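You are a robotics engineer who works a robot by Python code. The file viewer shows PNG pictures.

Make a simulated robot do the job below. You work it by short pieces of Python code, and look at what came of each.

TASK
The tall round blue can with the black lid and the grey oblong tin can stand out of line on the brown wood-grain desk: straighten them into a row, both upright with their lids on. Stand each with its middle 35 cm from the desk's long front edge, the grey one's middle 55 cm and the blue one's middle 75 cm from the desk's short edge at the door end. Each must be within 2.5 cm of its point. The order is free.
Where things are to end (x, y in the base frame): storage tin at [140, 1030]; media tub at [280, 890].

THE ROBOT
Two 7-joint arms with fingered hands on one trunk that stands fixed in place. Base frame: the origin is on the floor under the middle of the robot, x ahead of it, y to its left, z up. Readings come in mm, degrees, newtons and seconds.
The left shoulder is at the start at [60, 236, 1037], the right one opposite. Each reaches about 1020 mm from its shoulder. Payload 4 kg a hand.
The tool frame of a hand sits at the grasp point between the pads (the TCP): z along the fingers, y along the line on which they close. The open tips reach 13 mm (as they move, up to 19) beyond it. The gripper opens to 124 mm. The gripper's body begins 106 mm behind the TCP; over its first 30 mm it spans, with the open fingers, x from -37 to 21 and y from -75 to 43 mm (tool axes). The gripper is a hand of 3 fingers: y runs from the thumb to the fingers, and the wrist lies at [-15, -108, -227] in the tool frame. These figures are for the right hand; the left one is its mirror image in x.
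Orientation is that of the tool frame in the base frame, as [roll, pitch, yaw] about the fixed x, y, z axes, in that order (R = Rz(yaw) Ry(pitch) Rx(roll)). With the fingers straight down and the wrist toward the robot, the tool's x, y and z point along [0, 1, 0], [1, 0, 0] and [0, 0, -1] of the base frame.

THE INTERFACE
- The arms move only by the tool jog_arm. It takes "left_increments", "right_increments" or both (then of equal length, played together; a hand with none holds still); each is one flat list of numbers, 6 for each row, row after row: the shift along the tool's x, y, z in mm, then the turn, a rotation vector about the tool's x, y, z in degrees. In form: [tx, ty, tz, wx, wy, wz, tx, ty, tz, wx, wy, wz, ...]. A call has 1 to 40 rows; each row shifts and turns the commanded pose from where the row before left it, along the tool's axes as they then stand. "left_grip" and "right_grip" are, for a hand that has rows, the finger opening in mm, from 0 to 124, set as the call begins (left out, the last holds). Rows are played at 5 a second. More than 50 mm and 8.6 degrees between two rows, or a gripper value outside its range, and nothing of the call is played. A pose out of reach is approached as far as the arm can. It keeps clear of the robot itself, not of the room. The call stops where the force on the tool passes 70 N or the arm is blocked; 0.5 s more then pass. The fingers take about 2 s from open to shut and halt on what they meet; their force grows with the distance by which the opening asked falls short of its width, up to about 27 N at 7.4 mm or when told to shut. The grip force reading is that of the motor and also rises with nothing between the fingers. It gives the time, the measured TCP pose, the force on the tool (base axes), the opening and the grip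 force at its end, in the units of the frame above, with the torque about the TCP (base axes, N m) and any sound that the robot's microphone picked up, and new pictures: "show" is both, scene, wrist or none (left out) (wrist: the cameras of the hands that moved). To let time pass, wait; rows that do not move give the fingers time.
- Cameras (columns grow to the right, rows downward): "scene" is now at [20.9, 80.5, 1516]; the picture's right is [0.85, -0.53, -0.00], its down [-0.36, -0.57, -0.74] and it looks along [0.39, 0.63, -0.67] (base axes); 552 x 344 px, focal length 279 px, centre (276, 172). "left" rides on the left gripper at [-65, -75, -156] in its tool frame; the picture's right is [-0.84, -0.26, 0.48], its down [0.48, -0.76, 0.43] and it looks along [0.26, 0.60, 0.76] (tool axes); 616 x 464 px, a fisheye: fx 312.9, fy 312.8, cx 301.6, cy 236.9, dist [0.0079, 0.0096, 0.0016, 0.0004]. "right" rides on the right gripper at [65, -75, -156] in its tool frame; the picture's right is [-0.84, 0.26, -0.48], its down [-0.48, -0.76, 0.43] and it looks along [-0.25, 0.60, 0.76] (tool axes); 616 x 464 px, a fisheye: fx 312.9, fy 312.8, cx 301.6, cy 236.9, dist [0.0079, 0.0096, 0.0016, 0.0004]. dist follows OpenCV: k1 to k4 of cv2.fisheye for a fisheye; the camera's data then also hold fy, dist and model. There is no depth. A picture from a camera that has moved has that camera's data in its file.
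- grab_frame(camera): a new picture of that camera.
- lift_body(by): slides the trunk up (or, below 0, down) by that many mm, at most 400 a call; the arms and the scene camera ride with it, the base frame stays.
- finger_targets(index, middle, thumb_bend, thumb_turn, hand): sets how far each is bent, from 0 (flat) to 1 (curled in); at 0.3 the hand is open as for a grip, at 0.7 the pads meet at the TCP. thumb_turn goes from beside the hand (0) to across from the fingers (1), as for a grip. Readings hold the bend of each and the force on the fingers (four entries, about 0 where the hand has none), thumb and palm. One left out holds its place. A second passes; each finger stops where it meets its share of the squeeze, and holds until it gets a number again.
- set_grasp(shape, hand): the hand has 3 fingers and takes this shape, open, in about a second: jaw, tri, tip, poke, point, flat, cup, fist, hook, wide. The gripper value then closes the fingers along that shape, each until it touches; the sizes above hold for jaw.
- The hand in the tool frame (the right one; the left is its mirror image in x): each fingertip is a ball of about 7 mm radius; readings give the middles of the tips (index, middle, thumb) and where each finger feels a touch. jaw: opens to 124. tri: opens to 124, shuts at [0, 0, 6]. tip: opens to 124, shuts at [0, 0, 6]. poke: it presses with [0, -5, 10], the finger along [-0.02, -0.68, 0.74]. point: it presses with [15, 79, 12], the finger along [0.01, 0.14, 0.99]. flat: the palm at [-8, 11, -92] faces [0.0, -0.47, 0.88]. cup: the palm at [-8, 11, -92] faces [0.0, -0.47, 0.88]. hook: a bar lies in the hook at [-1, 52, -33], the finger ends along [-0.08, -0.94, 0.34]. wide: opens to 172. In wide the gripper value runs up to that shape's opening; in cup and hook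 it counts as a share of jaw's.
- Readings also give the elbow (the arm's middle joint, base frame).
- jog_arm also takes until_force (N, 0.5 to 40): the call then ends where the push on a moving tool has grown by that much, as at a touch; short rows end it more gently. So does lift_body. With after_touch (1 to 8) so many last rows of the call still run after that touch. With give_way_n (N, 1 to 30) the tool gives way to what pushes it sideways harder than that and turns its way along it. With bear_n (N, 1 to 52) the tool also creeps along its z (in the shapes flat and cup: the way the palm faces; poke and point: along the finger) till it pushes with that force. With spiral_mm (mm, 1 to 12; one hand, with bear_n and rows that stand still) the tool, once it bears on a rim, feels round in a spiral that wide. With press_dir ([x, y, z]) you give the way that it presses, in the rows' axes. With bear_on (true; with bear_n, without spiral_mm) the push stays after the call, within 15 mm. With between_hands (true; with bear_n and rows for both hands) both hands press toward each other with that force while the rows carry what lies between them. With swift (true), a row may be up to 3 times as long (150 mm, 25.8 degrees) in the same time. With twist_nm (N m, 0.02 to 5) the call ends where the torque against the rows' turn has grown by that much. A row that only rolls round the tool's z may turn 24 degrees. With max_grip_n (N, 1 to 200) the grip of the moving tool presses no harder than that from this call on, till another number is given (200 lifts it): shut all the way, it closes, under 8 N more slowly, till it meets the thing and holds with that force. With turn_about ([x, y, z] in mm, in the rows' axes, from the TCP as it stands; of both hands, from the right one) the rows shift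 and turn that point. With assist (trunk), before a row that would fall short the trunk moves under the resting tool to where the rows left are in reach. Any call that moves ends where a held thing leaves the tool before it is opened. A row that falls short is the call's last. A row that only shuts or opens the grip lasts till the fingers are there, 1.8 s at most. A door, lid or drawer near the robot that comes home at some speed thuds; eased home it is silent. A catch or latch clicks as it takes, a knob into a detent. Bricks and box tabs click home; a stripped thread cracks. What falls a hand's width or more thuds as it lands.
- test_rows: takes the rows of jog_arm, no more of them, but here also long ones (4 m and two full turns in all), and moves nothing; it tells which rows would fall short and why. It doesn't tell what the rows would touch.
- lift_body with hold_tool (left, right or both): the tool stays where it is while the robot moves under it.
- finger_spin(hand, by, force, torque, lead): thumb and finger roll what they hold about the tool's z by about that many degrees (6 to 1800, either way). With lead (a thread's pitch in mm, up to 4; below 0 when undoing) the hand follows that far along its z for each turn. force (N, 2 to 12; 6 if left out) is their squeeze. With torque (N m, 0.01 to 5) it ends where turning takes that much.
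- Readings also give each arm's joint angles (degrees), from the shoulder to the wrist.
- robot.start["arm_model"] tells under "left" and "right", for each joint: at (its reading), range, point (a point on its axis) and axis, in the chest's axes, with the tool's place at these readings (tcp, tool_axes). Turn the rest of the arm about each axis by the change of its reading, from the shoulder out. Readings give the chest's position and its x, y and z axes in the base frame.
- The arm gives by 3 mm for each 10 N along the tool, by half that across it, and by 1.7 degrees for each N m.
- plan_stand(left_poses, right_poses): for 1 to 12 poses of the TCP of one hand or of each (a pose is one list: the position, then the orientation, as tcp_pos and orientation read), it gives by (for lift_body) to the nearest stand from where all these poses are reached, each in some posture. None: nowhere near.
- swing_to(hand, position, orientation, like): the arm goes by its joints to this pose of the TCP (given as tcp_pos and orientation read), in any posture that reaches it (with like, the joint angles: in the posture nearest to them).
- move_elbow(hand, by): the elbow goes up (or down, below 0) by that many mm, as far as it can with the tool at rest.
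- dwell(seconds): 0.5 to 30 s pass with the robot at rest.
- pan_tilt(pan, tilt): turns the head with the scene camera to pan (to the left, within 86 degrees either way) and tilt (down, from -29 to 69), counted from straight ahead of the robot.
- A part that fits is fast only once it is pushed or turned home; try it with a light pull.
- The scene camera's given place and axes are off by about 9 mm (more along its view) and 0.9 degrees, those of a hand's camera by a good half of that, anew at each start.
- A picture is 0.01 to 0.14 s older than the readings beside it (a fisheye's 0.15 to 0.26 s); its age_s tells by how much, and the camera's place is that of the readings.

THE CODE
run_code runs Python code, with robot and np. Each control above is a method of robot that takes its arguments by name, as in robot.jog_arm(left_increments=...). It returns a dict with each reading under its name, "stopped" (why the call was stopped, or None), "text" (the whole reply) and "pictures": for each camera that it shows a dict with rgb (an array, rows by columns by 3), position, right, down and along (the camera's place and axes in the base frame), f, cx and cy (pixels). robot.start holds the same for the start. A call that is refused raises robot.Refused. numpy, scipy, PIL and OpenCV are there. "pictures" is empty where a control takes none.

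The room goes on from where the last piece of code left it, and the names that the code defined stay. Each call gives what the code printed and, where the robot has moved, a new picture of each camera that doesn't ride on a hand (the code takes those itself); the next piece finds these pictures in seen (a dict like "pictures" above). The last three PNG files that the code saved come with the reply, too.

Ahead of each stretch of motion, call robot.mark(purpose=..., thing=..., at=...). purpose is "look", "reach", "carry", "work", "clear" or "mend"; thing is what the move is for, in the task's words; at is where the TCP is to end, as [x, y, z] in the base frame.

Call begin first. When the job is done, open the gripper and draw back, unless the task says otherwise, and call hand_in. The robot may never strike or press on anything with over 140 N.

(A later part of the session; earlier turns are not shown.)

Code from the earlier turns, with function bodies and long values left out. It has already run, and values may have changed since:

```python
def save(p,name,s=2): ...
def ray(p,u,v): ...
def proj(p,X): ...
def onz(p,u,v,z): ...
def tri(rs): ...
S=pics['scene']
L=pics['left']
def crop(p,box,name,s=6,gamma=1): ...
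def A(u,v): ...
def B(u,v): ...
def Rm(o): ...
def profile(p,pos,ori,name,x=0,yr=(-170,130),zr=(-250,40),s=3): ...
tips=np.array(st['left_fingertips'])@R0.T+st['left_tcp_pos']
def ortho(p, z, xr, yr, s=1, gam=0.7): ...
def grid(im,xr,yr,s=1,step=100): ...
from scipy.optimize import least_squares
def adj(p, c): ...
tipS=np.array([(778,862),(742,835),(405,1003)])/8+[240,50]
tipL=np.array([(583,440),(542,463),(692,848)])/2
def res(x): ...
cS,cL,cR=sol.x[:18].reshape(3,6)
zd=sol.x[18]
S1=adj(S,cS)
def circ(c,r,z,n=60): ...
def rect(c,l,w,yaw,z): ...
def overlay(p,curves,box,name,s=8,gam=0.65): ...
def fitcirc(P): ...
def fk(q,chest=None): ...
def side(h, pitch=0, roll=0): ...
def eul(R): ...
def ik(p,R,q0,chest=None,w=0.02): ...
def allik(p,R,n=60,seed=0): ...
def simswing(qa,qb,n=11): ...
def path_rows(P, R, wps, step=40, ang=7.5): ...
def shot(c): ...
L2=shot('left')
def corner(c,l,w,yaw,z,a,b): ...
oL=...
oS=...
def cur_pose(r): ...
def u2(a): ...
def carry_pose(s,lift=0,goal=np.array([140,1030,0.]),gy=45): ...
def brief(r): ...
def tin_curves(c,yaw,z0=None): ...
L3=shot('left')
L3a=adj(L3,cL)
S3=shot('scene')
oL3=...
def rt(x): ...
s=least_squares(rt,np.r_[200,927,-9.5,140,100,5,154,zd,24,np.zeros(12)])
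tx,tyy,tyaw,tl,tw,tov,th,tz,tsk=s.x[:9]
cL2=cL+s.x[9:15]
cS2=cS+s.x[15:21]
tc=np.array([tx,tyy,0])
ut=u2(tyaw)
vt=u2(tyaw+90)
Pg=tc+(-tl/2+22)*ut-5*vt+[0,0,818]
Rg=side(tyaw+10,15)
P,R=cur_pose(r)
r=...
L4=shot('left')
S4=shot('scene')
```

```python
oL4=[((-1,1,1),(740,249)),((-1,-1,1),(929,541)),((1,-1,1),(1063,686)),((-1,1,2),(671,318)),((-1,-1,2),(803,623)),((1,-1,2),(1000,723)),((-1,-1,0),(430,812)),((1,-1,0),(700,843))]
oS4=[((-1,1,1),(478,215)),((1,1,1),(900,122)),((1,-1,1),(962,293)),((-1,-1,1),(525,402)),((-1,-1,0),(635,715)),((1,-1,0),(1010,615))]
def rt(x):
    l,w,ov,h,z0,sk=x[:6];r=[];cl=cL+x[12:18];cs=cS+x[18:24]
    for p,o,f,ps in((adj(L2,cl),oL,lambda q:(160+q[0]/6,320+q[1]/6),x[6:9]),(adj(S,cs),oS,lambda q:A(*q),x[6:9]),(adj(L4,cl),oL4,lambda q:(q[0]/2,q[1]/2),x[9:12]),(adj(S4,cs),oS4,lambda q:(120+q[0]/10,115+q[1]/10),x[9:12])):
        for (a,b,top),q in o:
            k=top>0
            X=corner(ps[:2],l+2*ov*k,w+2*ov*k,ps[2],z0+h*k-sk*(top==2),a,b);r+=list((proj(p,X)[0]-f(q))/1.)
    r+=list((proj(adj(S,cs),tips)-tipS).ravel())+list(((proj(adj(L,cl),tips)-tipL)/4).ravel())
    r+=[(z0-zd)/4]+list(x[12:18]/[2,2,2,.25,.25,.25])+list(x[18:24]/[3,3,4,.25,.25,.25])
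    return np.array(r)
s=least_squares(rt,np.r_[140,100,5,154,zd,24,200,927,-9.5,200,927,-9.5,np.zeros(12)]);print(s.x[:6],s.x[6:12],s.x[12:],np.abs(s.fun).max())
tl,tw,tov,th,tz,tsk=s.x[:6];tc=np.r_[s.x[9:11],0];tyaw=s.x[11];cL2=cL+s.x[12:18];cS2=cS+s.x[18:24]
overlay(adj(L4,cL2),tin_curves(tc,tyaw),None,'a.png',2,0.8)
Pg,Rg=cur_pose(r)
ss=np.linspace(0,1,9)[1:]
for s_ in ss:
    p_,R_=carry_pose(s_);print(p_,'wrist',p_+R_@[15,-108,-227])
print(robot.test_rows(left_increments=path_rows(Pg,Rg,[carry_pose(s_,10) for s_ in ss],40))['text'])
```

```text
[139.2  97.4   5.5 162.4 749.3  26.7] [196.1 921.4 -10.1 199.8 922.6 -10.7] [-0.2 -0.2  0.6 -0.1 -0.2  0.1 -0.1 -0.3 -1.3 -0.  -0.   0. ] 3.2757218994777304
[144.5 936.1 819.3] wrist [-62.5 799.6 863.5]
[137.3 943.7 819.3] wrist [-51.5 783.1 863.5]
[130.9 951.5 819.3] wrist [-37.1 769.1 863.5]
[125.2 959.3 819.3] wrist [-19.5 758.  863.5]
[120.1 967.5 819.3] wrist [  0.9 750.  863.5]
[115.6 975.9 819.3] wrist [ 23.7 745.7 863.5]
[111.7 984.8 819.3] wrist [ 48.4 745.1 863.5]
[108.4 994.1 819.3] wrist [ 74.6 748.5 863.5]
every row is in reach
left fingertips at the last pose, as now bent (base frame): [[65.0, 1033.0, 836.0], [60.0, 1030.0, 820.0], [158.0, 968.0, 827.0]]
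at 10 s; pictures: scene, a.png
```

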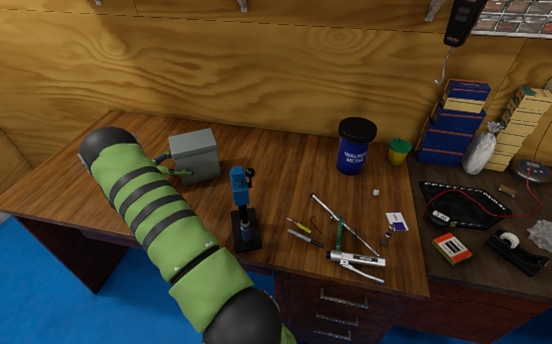

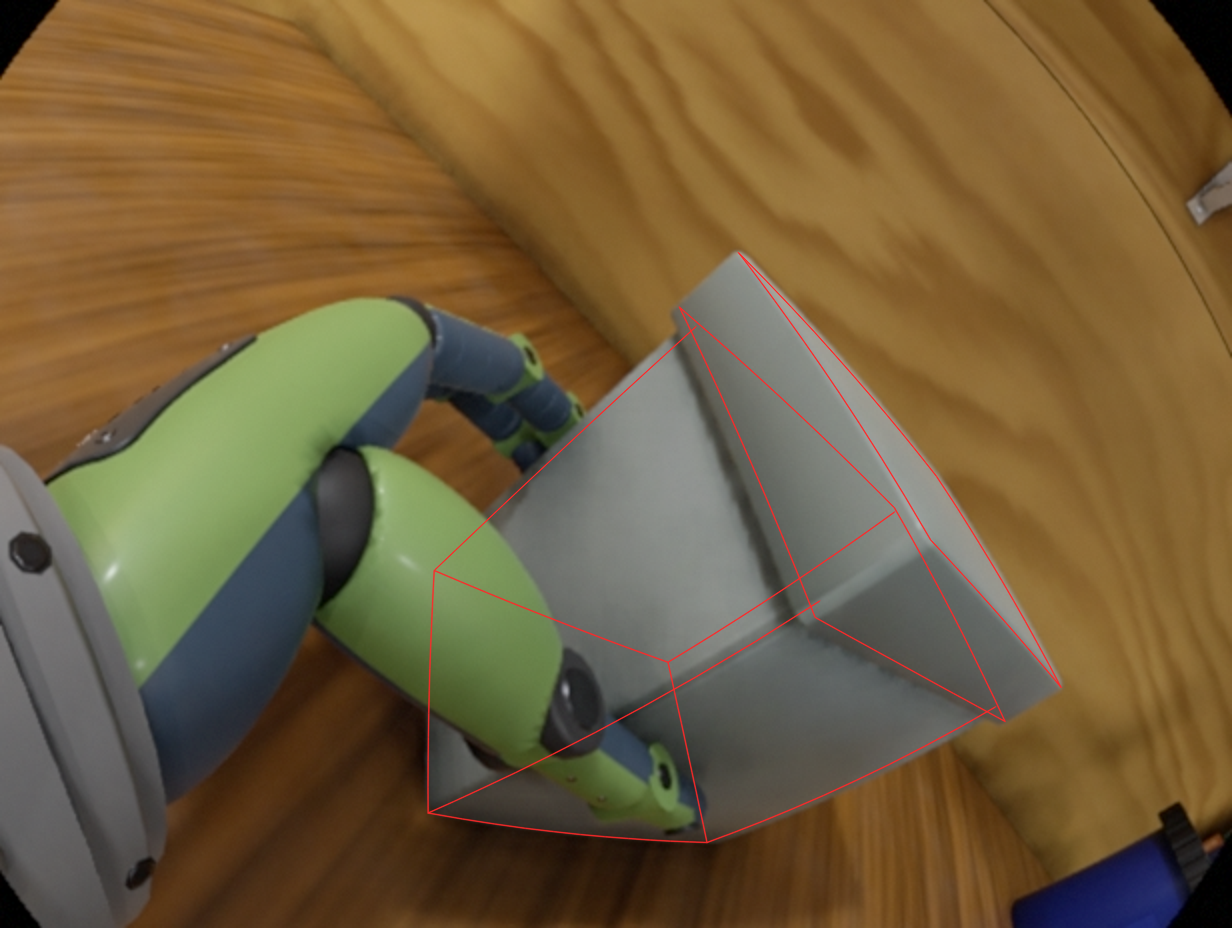

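```python
ss=np.array([0.03,.11,.23,.37,.51,.65,.78,.89,.96,1.0])
wps=[(Pg+[0,0,7],Rg)]+[carry_pose(s_,12) for s_ in ss]
robot.mark(purpose='carry',thing='grey oblong tin can',at=[float(x) for x in carry_pose(1)[0]])
r=robot.jog_arm(left_increments=path_rows(Pg,Rg,wps,40,8.4)+[0]*12);brief(r)
L5=shot('left');S5=shot('scene')
Pn,Rn=cur_pose(r)
def held(curves,Pa,Ra,Pb,Rb): return [((c-Pa)@Ra)@Rb.T+Pb for c in curves]
cv_=held(tin_curves(tc,tyaw),Pg,Rg,Pn,Rn)
overlay(adj(L5,cL2),cv_,None,'a.png',2,0.8)
overlay(adj(S5,cS2),cv_,(120,100,260,210),'b.png',8,0.7)
print(held([np.r_[tc[:2],tz][None]],Pg,Rg,Pn,Rn))
```

```text
t 13.6
stopped None
left_tcp_pos [107.4, 995.2, 830.7]
left_orientation [178.6, 74.7, -125.4]
left_contact_force [0.5, 0.1, -2.1]
left_ft_torque [0.01, 0.01, -0.04]
left_gripper_width 98.5
left_grip_force 26.8
left_finger forces [19.4, 10.3, 0.1, 0.0, 30.4, 0.0]
left_fingertips [[-7.9, 56.0, 5.3], [8.8, 56.6, 5.5], [0.9, -57.7, 6.6]]
left_joint angles [95.0, 37.9, 8.3, 103.7, 5.4, -60.0, 73.3]
left_elbow [41.6, 593.7, 1213.9]
["left joints allow a turn about the tool's z of: [360.0, -240.0]"]
[array([[ 139.2, 1030.8,  760.7]])]
at 14 s; pictures: scene, a.png, b.png
```

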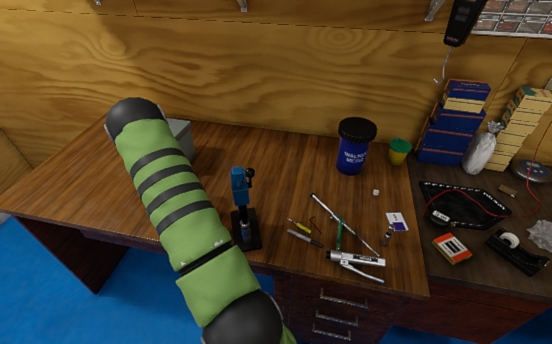

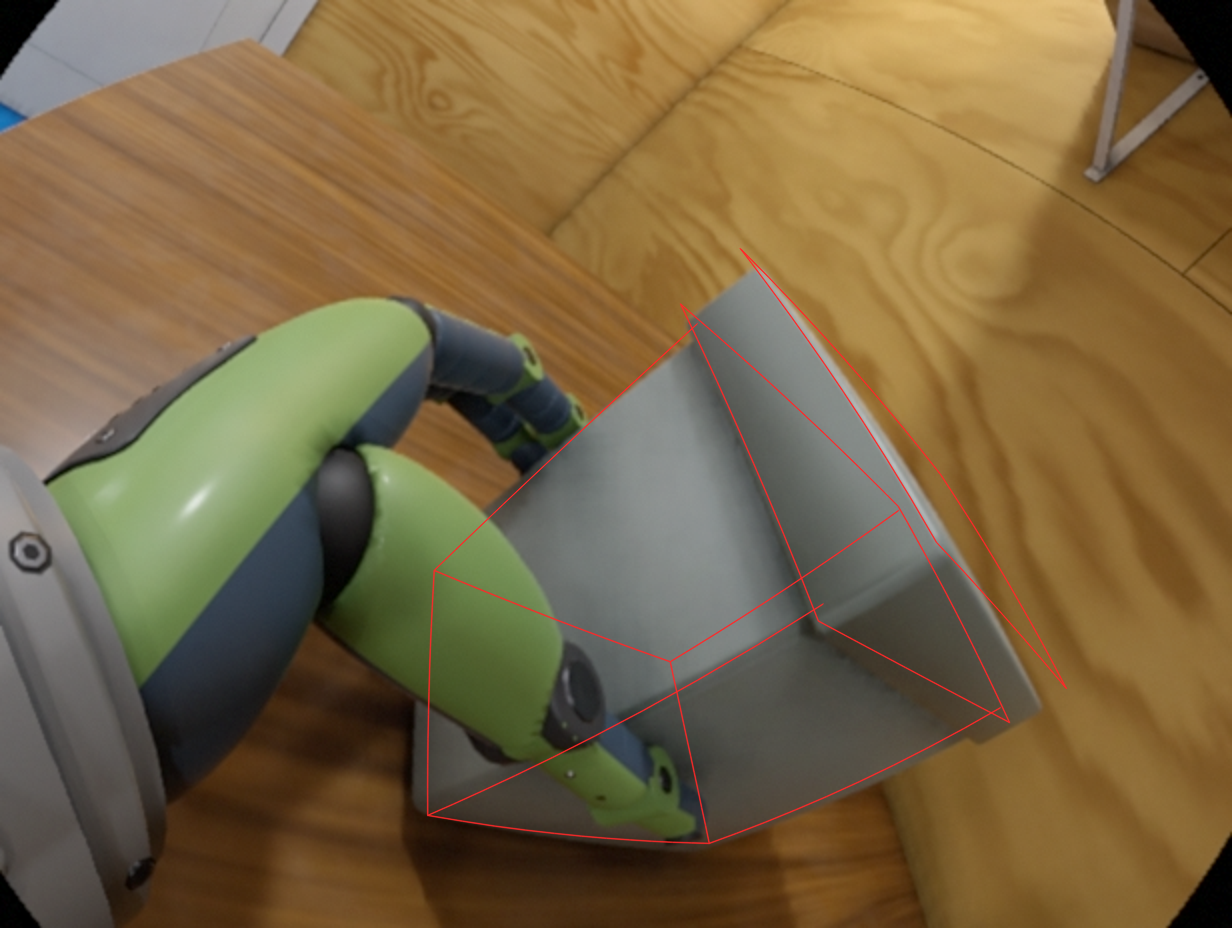

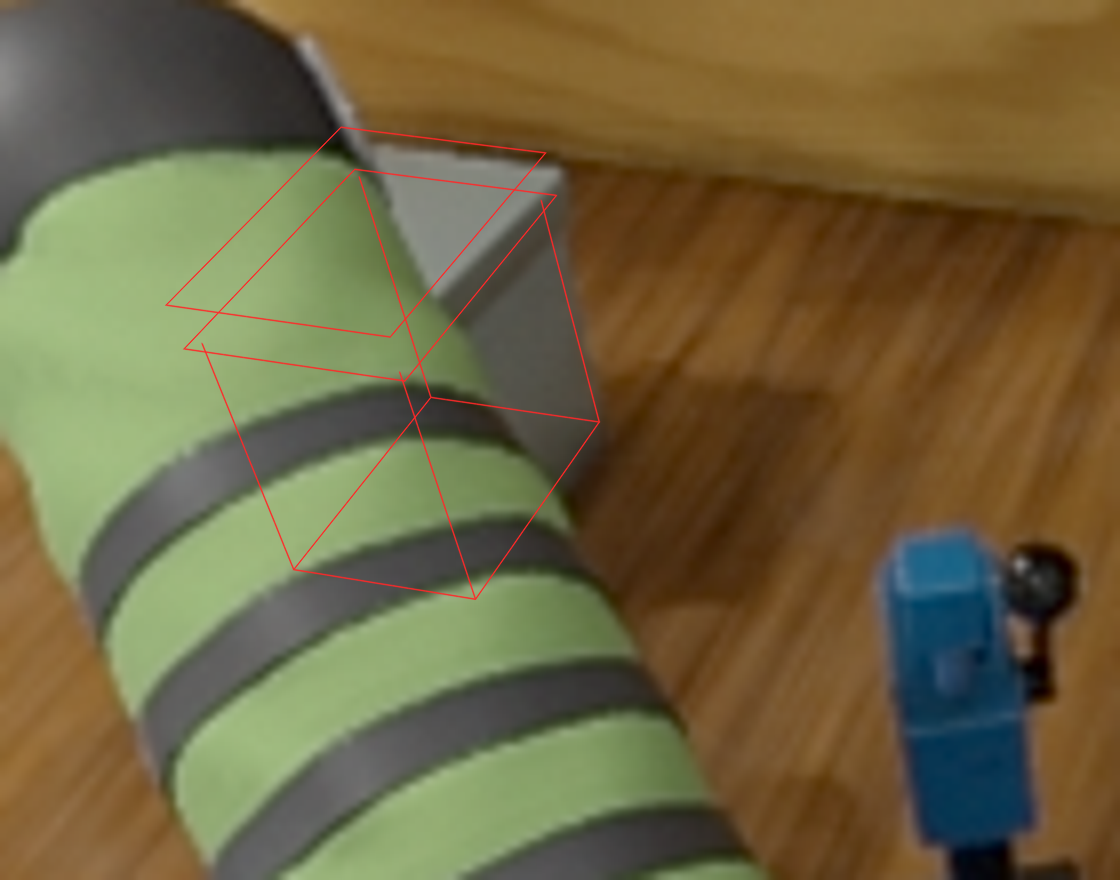

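```python
P,R=cur_pose(r)
Pe,Re=carry_pose(1)
robot.mark(purpose='carry',thing='grey oblong tin can',at=[float(x) for x in Pe])
r=robot.jog_arm(left_increments=path_rows(P,R,[(Pe+[0,0,-0.5],Re)],4.5)+[0]*12,until_force=8);brief(r)
L6=shot('left');S6=shot('scene')
goalT=np.array([140,1030,0.])
overlay(adj(L6,cL2),tin_curves(goalT,45),None,'a.png',2,0.8)
overlay(adj(S6,cS2),tin_curves(goalT,45),(120,100,260,210),'b.png',8,0.7)
```

```text
t 15.0
stopped None
left_tcp_pos [106.2, 993.6, 819.4]
left_orientation [177.6, 74.8, -125.7]
left_contact_force [-0.9, -1.1, 0.5]
left_ft_torque [0.19, 0.04, 0.09]
left_gripper_width 98.2
left_grip_force 26.9
left_finger forces [19.3, 10.7, 0.0, 0.0, 30.8, 0.1]
left_fingertips [[-7.9, 56.0, 5.3], [8.8, 56.6, 5.5], [0.9, -57.7, 6.6]]
left_joint angles [94.7, 39.4, 8.1, 103.3, 6.1, -61.5, 73.0]
left_elbow [40.9, 597.6, 1204.5]
["left joints allow a turn about the tool's z of: [360.0, -250.0]"]
at 15 s; pictures: scene, a.png, b.png
```

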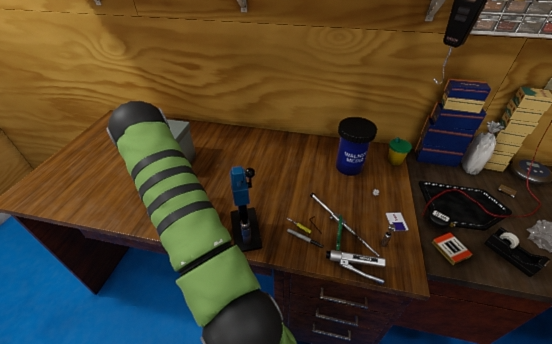

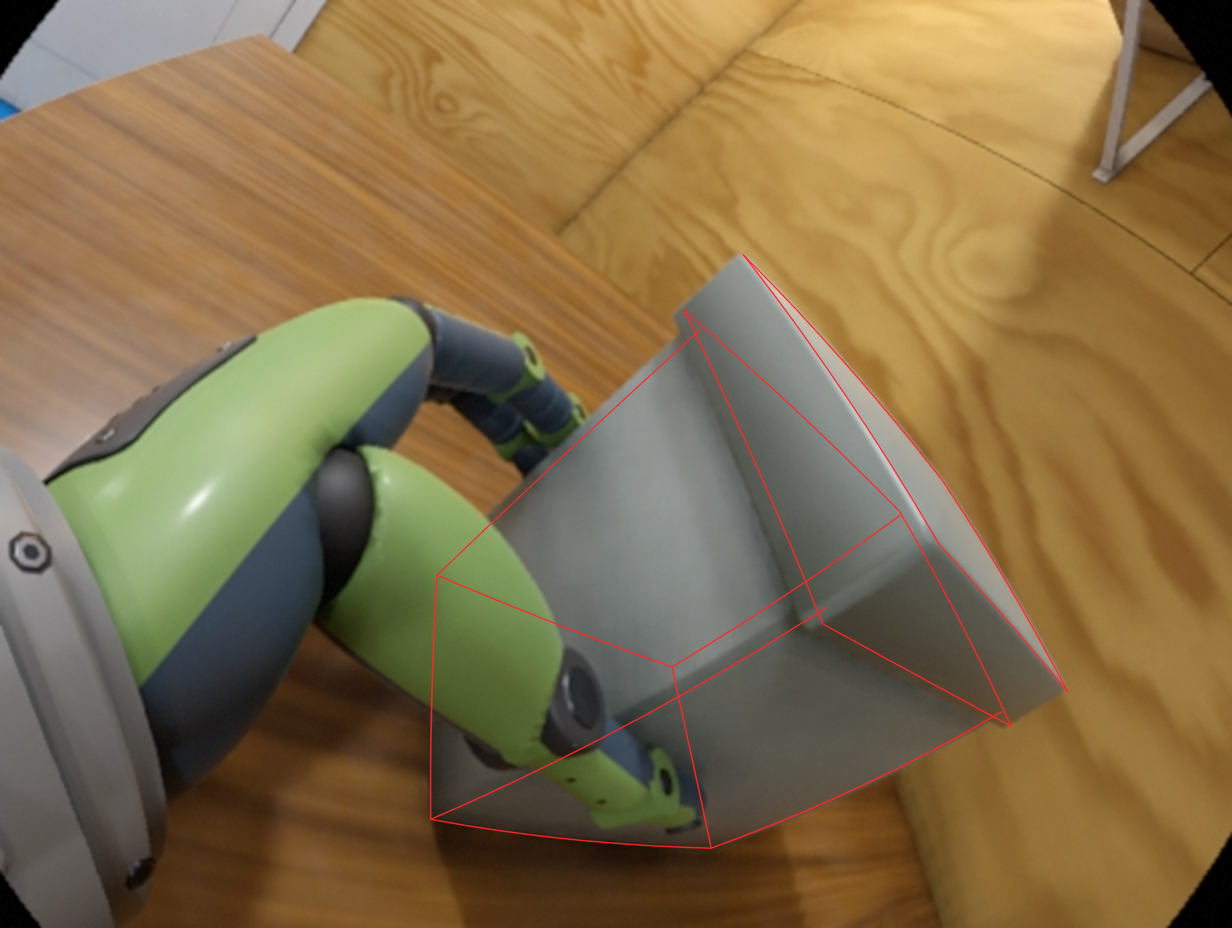

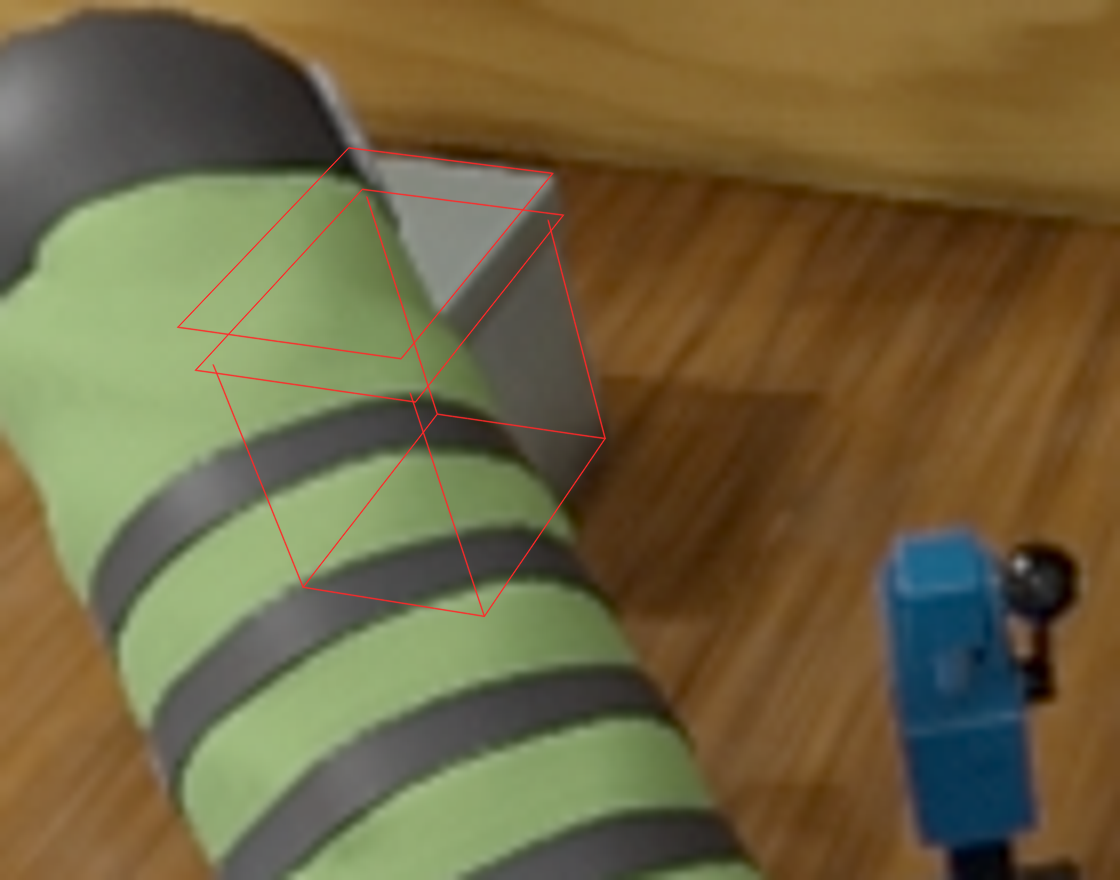

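```python
zd=750.
def can_curves(c,z0=zd,r0=50,r1=53,rl=65.5,h=190,sk=22): return [circ(c,r0,z0),circ(c,r1,z0+h-sk),circ(c,rl,z0+h-sk),circ(c,rl,z0+h)]
bc=np.array([716,635.])
overlay(adj(S6,cS2),can_curves(bc),(320,105,400,185),'a.png',12,0.6)
overlay(adj(L4,cL2),can_curves(bc),(490,385,616,464),'b.png',10,0.7)
crop(S6,(215,155,275,260),'c.png',10,0.6)
for h in (180,220,260): print(h,onz(S1,*A(722,645),zd+h),onz(S1,*A(735,760),zd+h-60))
print(onz(S1,*A(775,1055),zd+10))
```

```text
180 [225.4 593.7 930. ] [224.  592.5 870. ]
220 [211.4 558.1 970. ] [211.4 560.4 910. ]
260 [ 197.3  522.4 1010. ] [198.7 528.2 950. ]
[203.7 540.8 760. ]
at 15 s; pictures: a.png, b.png, c.png
```

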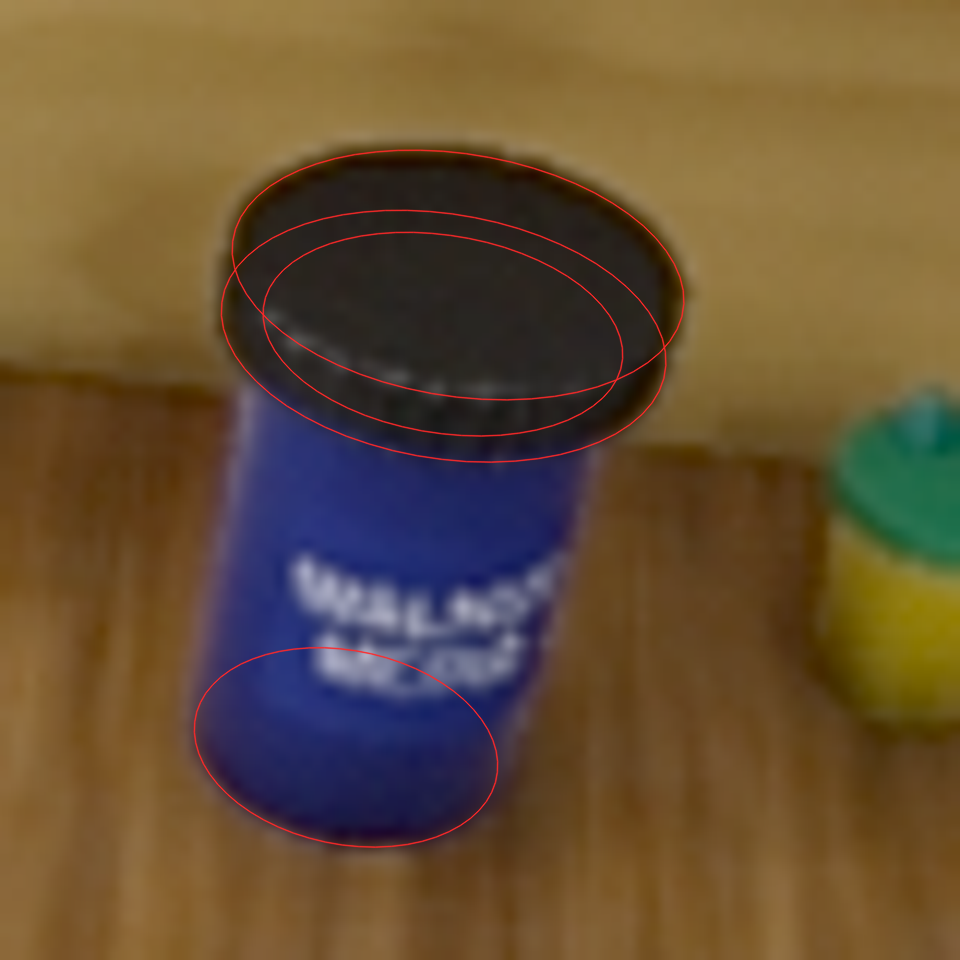

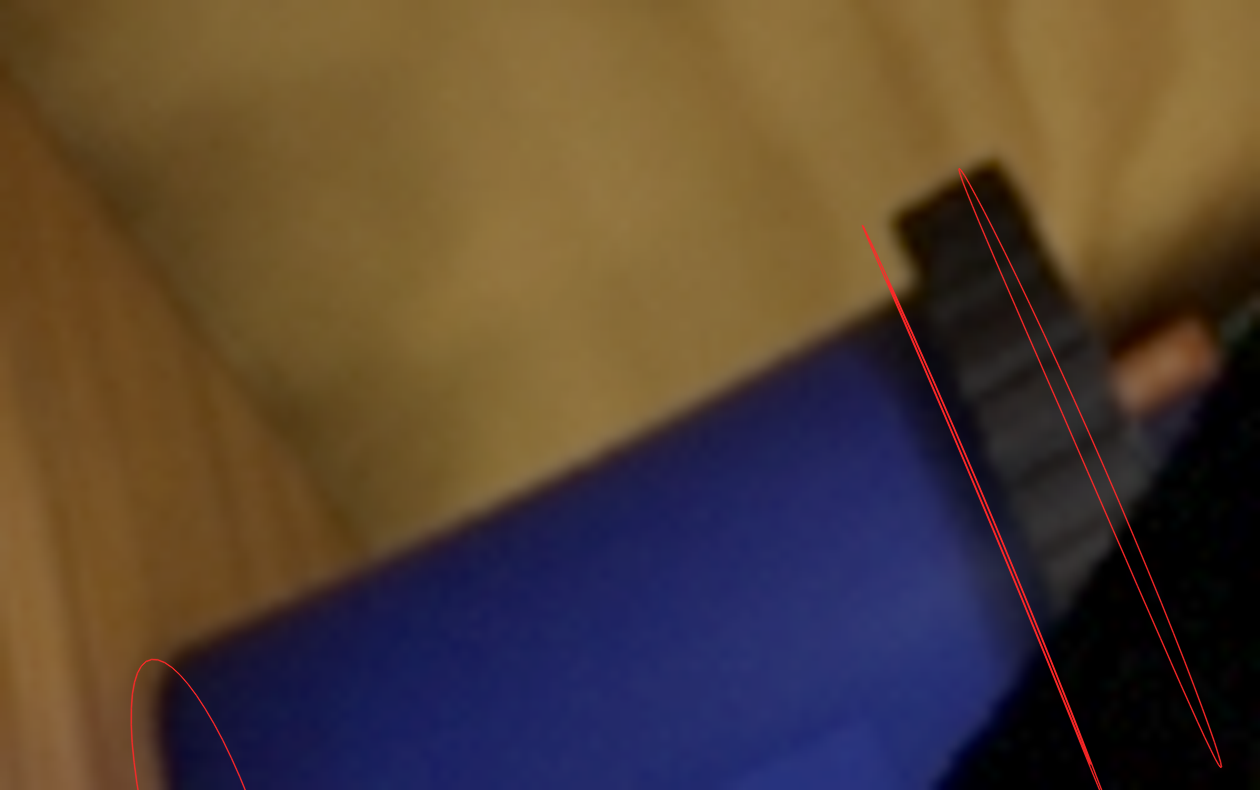

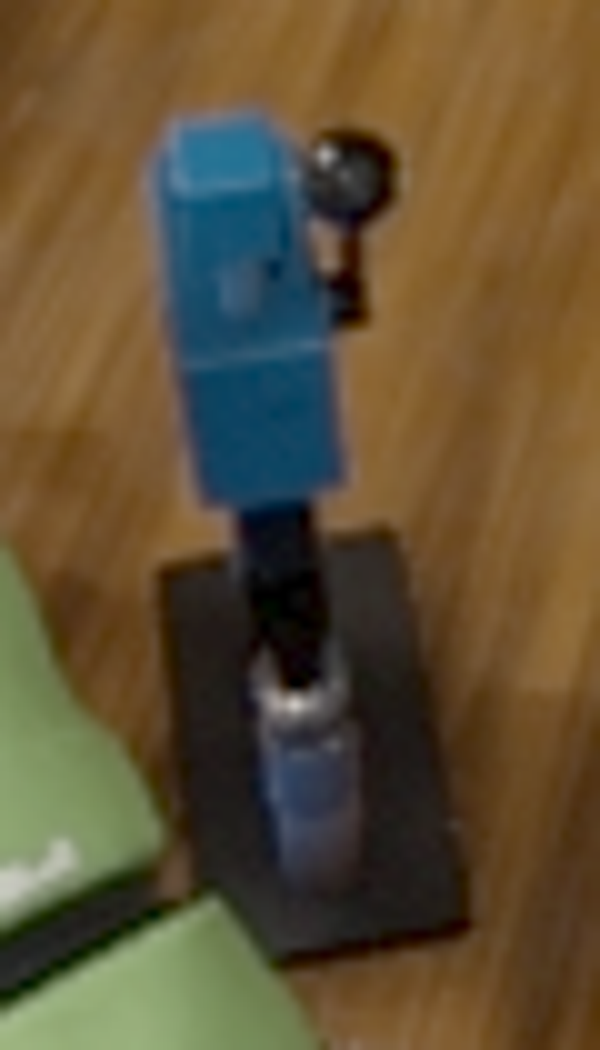

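```python
from scipy.interpolate import PchipInterpolator, CubicSpline
def spline(W,vmax=45,amax=7.5,ease=(3,3)):
    # W rows: x,y,z,heading,pitch ; returns poses at row spacing with eased ends
    W=np.array(W,float);d=np.maximum(np.linalg.norm(np.diff(W[:,:3],axis=0),axis=1),np.linalg.norm(np.diff(W[:,3:],axis=0),axis=1)*vmax/amax)
    s=np.r_[0,np.cumsum(d)];f=PchipInterpolator(s,W)
    sf=np.linspace(0,s[-1],600);Wf=f(sf)
    df=np.maximum(np.linalg.norm(np.diff(Wf[:,:3],axis=0),axis=1),np.linalg.norm(np.diff(Wf[:,3:],axis=0),axis=1)*vmax/amax);a=np.r_[0,np.cumsum(df)]
    for N in range(2,80):
        w=np.array([min(1,(i+1)/(ease[0]+1),(N-i)/(ease[1]+1)) for i in range(N)])
        if a[-1]/w.sum()<=vmax: break
    Ws=f(np.interp(np.cumsum(w)/w.sum()*a[-1],a,sf))
    return [(x[:3],side(x[3],x[4])) for x in Ws]
handS=[((0,-69,2),8),((-2,-60,-22),11),((-4,-45,-60),14),((-8,-25,-80),20),((-8,69,5),8),((9,69,5),8),((0,74,-15),18),((0,66,-48),20),((0,38,-90),24),((0,0,-115),28),((10,-50,-150),40),((15,-108,-227),48),((-65,-75,-156),25)]
def dbox(X,c,l,w,yaw,z0,z1):
    d=X-np.r_[c[:2],(z0+z1)/2];q=np.abs([d@u2(yaw),d@u2(yaw+90),d[2]])-np.array([l/2,w/2,(z1-z0)/2])
    return np.linalg.norm(np.maximum(q,0))+min(q.max(),0)
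def dcyl(X,c,r_,z0,z1):
    q=np.array([np.hypot(*(X[:2]-c[:2]))-r_,abs(X[2]-(z0+z1)/2)-(z1-z0)/2]);return np.linalg.norm(np.maximum(q,0))+min(q.max(),0)
def clear(poses,q,canc=None,heldc=None):
    ob={'press':lambda X:dbox(X,(232,588),165,85,69,750,1020),'tin':lambda X:min(dbox(X,goalT,140,98,45,750,912),dbox(X,goalT,151,109,45,885,912)),
        'desk':lambda X:X[2]-750,'tools':lambda X:dbox(X,(500,400),280,280,0,750,815),'die':lambda X:dcyl(X,np.array([560,315]),20,750,850),'cup':lambda X:dcyl(X,np.array([894,557]),42,750,860)}
    if canc is not None: ob['can']=lambda X:min(dcyl(X,canc,53,750,946),dcyl(X,canc,66,922,946))
    for P,R in poses:
        q,e=ik(P,R,q);pts=fk(q)[2]
        sp=[(P+R@np.array(c),r_) for c,r_ in handS]+[(pts[5]+(pts[3]-pts[5])*k,50+20*k) for k in (.2,.4,.6,.8,1)]+[(pts[1]+(pts[3]-pts[1])*k,70) for k in (.3,.6)]
        print(P,{k:int(min(f(X)-r_ for X,r_ in sp)) for k,f in ob.items()},np.round(q).astype(int))
hb,pb=20,20
def can_tcp(c,z,R,off=(7,-15)):
    # TCP such that the can's axis passes tool point (0,off_y,off_z)
    v=R@np.array([0,off[0],off[1]]);return np.r_[c[0]-v[0],c[1]-v[1],z]
Rb=side(hb,pb);Pb=can_tcp(bc,838,Rb);Pbpre=Pb-95*u2(hb)+3*-u2(hb+90)+[0,0,20];print(Pb,Pbpre)
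P,R=cur_pose(r)
W=[[*P,56,15],[*(P-45*u2(45)+[0,0,4]),56,15],[52,935,880,55,18],[75,900,980,48,25],[170,845,1040,40,30],[330,765,1050,31,30],[500,665,1020,23,27],[600,597,925,20,22],[*Pbpre,hb,pb]]
poses=spline(W,48,7.5,(3,4));print(len(poses))
clear(poses,np.array(r['left_joint angles']),canc=bc)
rows=path_rows(P,R,poses,50,8.5)
print(robot.test_rows(left_increments=rows)['text'])
```

```text
[731.6 633.2 838. ] [643.4 597.9 858. ]
24
[ 97.7 985.4 819.6] {'press': 99, 'tin': 4, 'desk': 51, 'tools': 313, 'die': 471, 'cup': 758, 'can': 543} [ 96  39   8 104   4 -62  75]
[ 81.  968.8 821.7] {'press': 107, 'tin': 11, 'desk': 53, 'tools': 319, 'die': 474, 'cup': 770, 'can': 556} [ 98  38   8 108   2 -64  77]
[ 61.4 949.1 840.5] {'press': 117, 'tin': 26, 'desk': 72, 'tools': 331, 'die': 479, 'cup': 787, 'can': 572} [100  34   7 112  -1 -64  78]
[ 52.  933.5 883.7] {'press': 125, 'tin': 37, 'desk': 115, 'tools': 350, 'die': 485, 'cup': 799, 'can': 583} [101  26   6 117  -3 -59  79]
[ 57.9 919.1 928.3] {'press': 131, 'tin': 54, 'desk': 160, 'tools': 365, 'die': 489, 'cup': 796, 'can': 575} [102  18   6 120  -6 -52  80]
[ 70.9 904.5 971.1] {'press': 142, 'tin': 74, 'desk': 202, 'tools': 371, 'die': 492, 'cup': 785, 'can': 559} [103  10   6 122 -12 -44  82]
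[  96.2  884.1 1004.8] {'press': 142, 'tin': 93, 'desk': 236, 'tools': 374, 'die': 493, 'cup': 761, 'can': 533} [102   3   7 124 -15 -37  83]
[ 132.3  864.5 1027.9] {'press': 130, 'tin': 106, 'desk': 259, 'tools': 376, 'die': 493, 'cup': 728, 'can': 497} [100  -2   9 126 -14 -32  81]
[ 172.6  843.6 1040.3] {'press': 102, 'tin': 117, 'desk': 272, 'tools': 357, 'die': 493, 'cup': 688, 'can': 457} [ 99  -6  12 128 -11 -29  78]
[ 214.4  822.3 1044.8] {'press': 81, 'tin': 136, 'desk': 276, 'tools': 331, 'die': 493, 'cup': 646, 'can': 414} [ 97  -8  16 130  -5 -29  73]
[ 256.8  801.8 1047.8] {'press': 64, 'tin': 165, 'desk': 279, 'tools': 308, 'die': 493, 'cup': 604, 'can': 372} [ 97  -9  21 131   2 -29  67]
[ 299.2  781.  1049.6] {'press': 56, 'tin': 197, 'desk': 281, 'tools': 290, 'die': 479, 'cup': 562, 'can': 330} [ 96  -9  27 132  10 -30  61]
[ 341.   759.  1049.8] {'press': 56, 'tin': 232, 'desk': 281, 'tools': 275, 'die': 444, 'cup': 520, 'can': 289} [ 96  -9  33 133  19 -31  54]
[ 382.1  736.  1046.8] {'press': 52, 'tin': 269, 'desk': 278, 'tools': 259, 'die': 409, 'cup': 479, 'can': 248} [ 94  -8  39 133  27 -34  48]
[ 422.6  712.5 1040.4] {'press': 51, 'tin': 307, 'desk': 272, 'tools': 242, 'die': 374, 'cup': 437, 'can': 208} [ 92  -5  43 133  33 -39  42]
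[ 462.3  688.6 1031.3] {'press': 65, 'tin': 345, 'desk': 263, 'tools': 224, 'die': 341, 'cup': 395, 'can': 170} [ 88   0  47 132  38 -45  37]
[ 501.   664.3 1019.6] {'press': 90, 'tin': 383, 'desk': 251, 'tools': 204, 'die': 308, 'cup': 353, 'can': 135} [ 83   7  49 132  41 -53  33]
[534.4 638.1 999.3] {'press': 94, 'tin': 417, 'desk': 231, 'tools': 178, 'die': 268, 'cup': 314, 'can': 104} [ 77  15  50 131  41 -63  31]
[562.8 613.9 970.6] {'press': 89, 'tin': 447, 'desk': 202, 'tools': 147, 'die': 220, 'cup': 277, 'can': 82} [ 71  23  48 130  38 -72  31]
[591.  598.2 936.3] {'press': 71, 'tin': 467, 'desk': 168, 'tools': 112, 'die': 172, 'cup': 240, 'can': 67} [ 66  32  46 128  34 -79  32]
[613.9 597.  906.4] {'press': 61, 'tin': 439, 'desk': 138, 'tools': 82, 'die': 136, 'cup': 210, 'can': 49} [ 63  39  43 124  30 -82  32]
[629.2 597.3 882.5] {'press': 46, 'tin': 420, 'desk': 114, 'tools': 60, 'die': 111, 'cup': 191, 'can': 45} [ 61  43  41 120  28 -83  32]
[638.8 597.6 866.2] {'press': 40, 'tin': 409, 'desk': 98, 'tools': 48, 'die': 95, 'cup': 181, 'can': 37} [ 60  46  40 118  26 -84  32]
[643.4 597.9 858. ] {'press': 38, 'tin': 405, 'desk': 89, 'tools': 41, 'die': 88, 'cup': 176, 'can': 33} [ 59  48  40 117  25 -84  33]
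every row is in reach
left fingertips at the last pose, as now bent (base frame): [[634.0, 653.0, 866.0], [628.0, 651.0, 851.0], [670.0, 545.0, 859.0]]
at 15 s; pictures: scene
```

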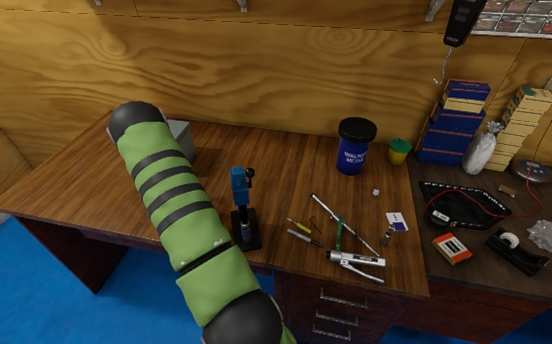

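```python
P,R=cur_pose(r)
W1=[[*P,56,15],[*(P-45*u2(45)+[0,0,4]),56,15],[54,937,870,55,18]]
Pst=np.array([603,590,920.])
W=[[*P,56,15],[*(P-45*u2(45)+[0,0,4]),56,15],[52,935,880,55,18],[75,900,980,48,25],[170,845,1040,40,30],[330,765,1050,31,30],[500,660,1020,23,27],[*Pst,20,22]]
poses=spline(W,48,7.5,(3,4))
robot.mark(purpose='clear',thing='grey oblong tin can',at=[float(x) for x in poses[2][0]])
r=robot.jog_arm(left_increments=[0]*6+path_rows(P,R,poses[:3],50,8.5),left_grip=124);brief(r)
L7=shot('left')
if r['stopped'] is None and np.linalg.norm(r['left_contact_force'])<3:
    P,R=cur_pose(r)
    W=[[*P,55.5,16.5],[52,935,885,55,18],[75,900,980,48,25],[170,845,1040,40,30],[330,765,1050,31,30],[500,660,1020,23,27],[*Pst,20,22]]
    robot.mark(purpose='reach',thing='tall round blue can',at=[float(x) for x in Pb])
    r=robot.jog_arm(left_increments=path_rows(P,R,spline(W,47,7.5,(2,4)),50,8.5)+[0]*6);brief(r)
L8=shot('left');S8=shot('scene')
overlay(adj(L8,cL2),can_curves(bc,h=196,r0=51,r1=55),None,'a.png',2,0.7)
overlay(adj(S8,cS2),tin_curves(goalT,45),(120,100,260,210),'b.png',8,0.7)
```

```text
t 21.2
stopped None
left_tcp_pos [64.1, 949.8, 839.9]
left_orientation [179.8, 74.2, -124.7]
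left_contact_force [-0.4, 0.0, 0.0]
left_ft_torque [0.0, 0.02, -0.02]
left_gripper_width 116.1
left_grip_force 0.0
left_finger forces [0.1, 0.1, 0.0, 0.0, 0.0, 0.1]
left_fingertips [[-8.1, 68.9, 4.7], [8.3, 69.2, 5.2], [0.1, -69.1, 2.2]]
left_joint angles [99.4, 34.0, 6.6, 112.5, -0.8, -63.8, 78.4]
left_elbow [22.0, 579.8, 1237.9]
["left joints allow a turn about the tool's z of: [360.0, -70.0]"]
t 26.3
stopped None
left_tcp_pos [605.3, 590.9, 922.7]
left_orientation [-179.6, 68.3, -159.6]
left_contact_force [-0.6, 0.6, 0.1]
left_ft_torque [0.03, 0.0, -0.01]
left_gripper_width 116.1
left_grip_force 0.0
left_finger forces [0.0, 0.0, 0.0, 0.0, 0.0, 0.0]
left_fingertips [[-8.1, 68.9, 4.7], [8.3, 69.2, 5.2], [0.1, -69.1, 2.2]]
left_joint angles [66.6, 37.5, 48.9, 126.0, 31.8, -82.7, 29.4]
left_elbow [189.4, 556.0, 1242.5]
["left joints allow a turn about the tool's z of: [360.0, -360.0]"]
at 27 s; pictures: scene, a.png, b.png
```

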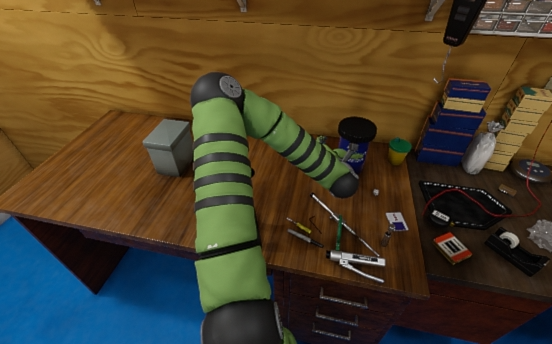

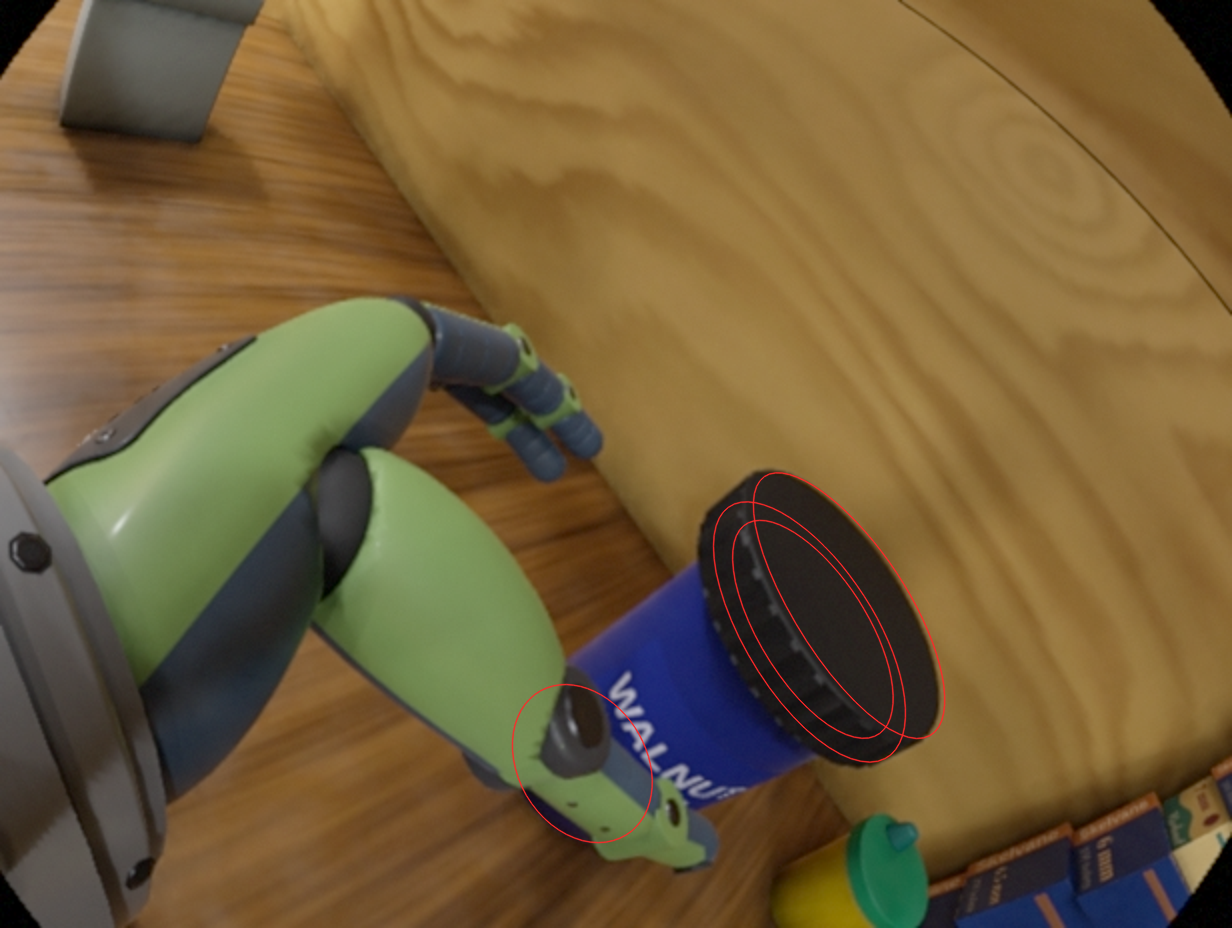

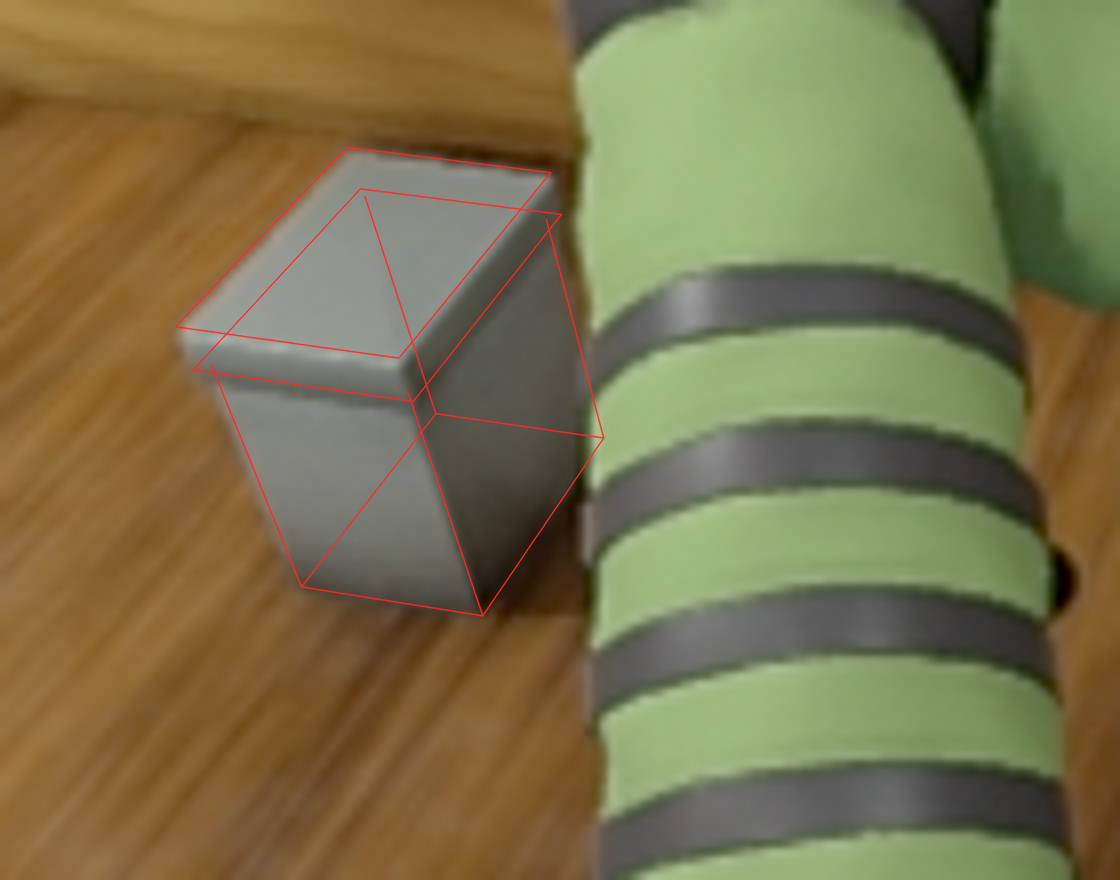

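```python
overlay(adj(L8,cL2),[],(250,220,490,440),'a.png',5,0.6)
Rb=side(hb,pb);Pb=can_tcp(bc,838,Rb)
P,R=cur_pose(r)
W=[[*P,20,22],[*(Pb-85*u2(hb)+[0,0,30]),hb,21],[*(Pb-45*u2(hb)+[0,0,6]),hb,pb],[*Pb,hb,pb]]
clear(spline(W,30,7.5,(2,4)),np.array(r['left_joint angles']),canc=bc)
```

```text
[610.2 592.  914.9] {'press': 60, 'tin': 431, 'desk': 146, 'tools': 91, 'die': 142, 'cup': 216, 'can': 50} [ 66  39  48 125  31 -83  29]
[620.8 594.8 900.1] {'press': 49, 'tin': 419, 'desk': 131, 'tools': 76, 'die': 127, 'cup': 203, 'can': 43} [ 65  42  47 122  29 -84  29]
[638.8 600.1 879.9] {'press': 39, 'tin': 404, 'desk': 111, 'tools': 60, 'die': 107, 'cup': 181, 'can': 38} [ 63  46  45 119  27 -84  28]
[658.9 606.6 862. ] {'press': 37, 'tin': 393, 'desk': 93, 'tools': 49, 'die': 90, 'cup': 160, 'can': 22} [ 61  49  43 114  25 -83  28]
[680.7 614.6 847.2] {'press': 23, 'tin': 386, 'desk': 79, 'tools': 34, 'die': 79, 'cup': 138, 'can': 9} [ 60  53  42 109  24 -82  27]
[700.7 622.  841.5] {'press': 21, 'tin': 385, 'desk': 73, 'tools': 28, 'die': 78, 'cup': 117, 'can': 2} [ 58  55  42 105  24 -80  26]
[716.1 627.6 838.9] {'press': 22, 'tin': 387, 'desk': 70, 'tools': 25, 'die': 80, 'cup': 102, 'can': -1} [ 57  56  41 101  24 -79  25]
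[726.4 631.4 838.1] {'press': 24, 'tin': 388, 'desk': 69, 'tools': 25, 'die': 82, 'cup': 92, 'can': -3} [ 56  57  41  99  24 -78  24]
[731.6 633.2 838. ] {'press': 26, 'tin': 389, 'desk': 69, 'tools': 24, 'die': 84, 'cup': 87, 'can': -6} [ 56  57  41  98  24 -77  24]
at 27 s; pictures: a.png
```

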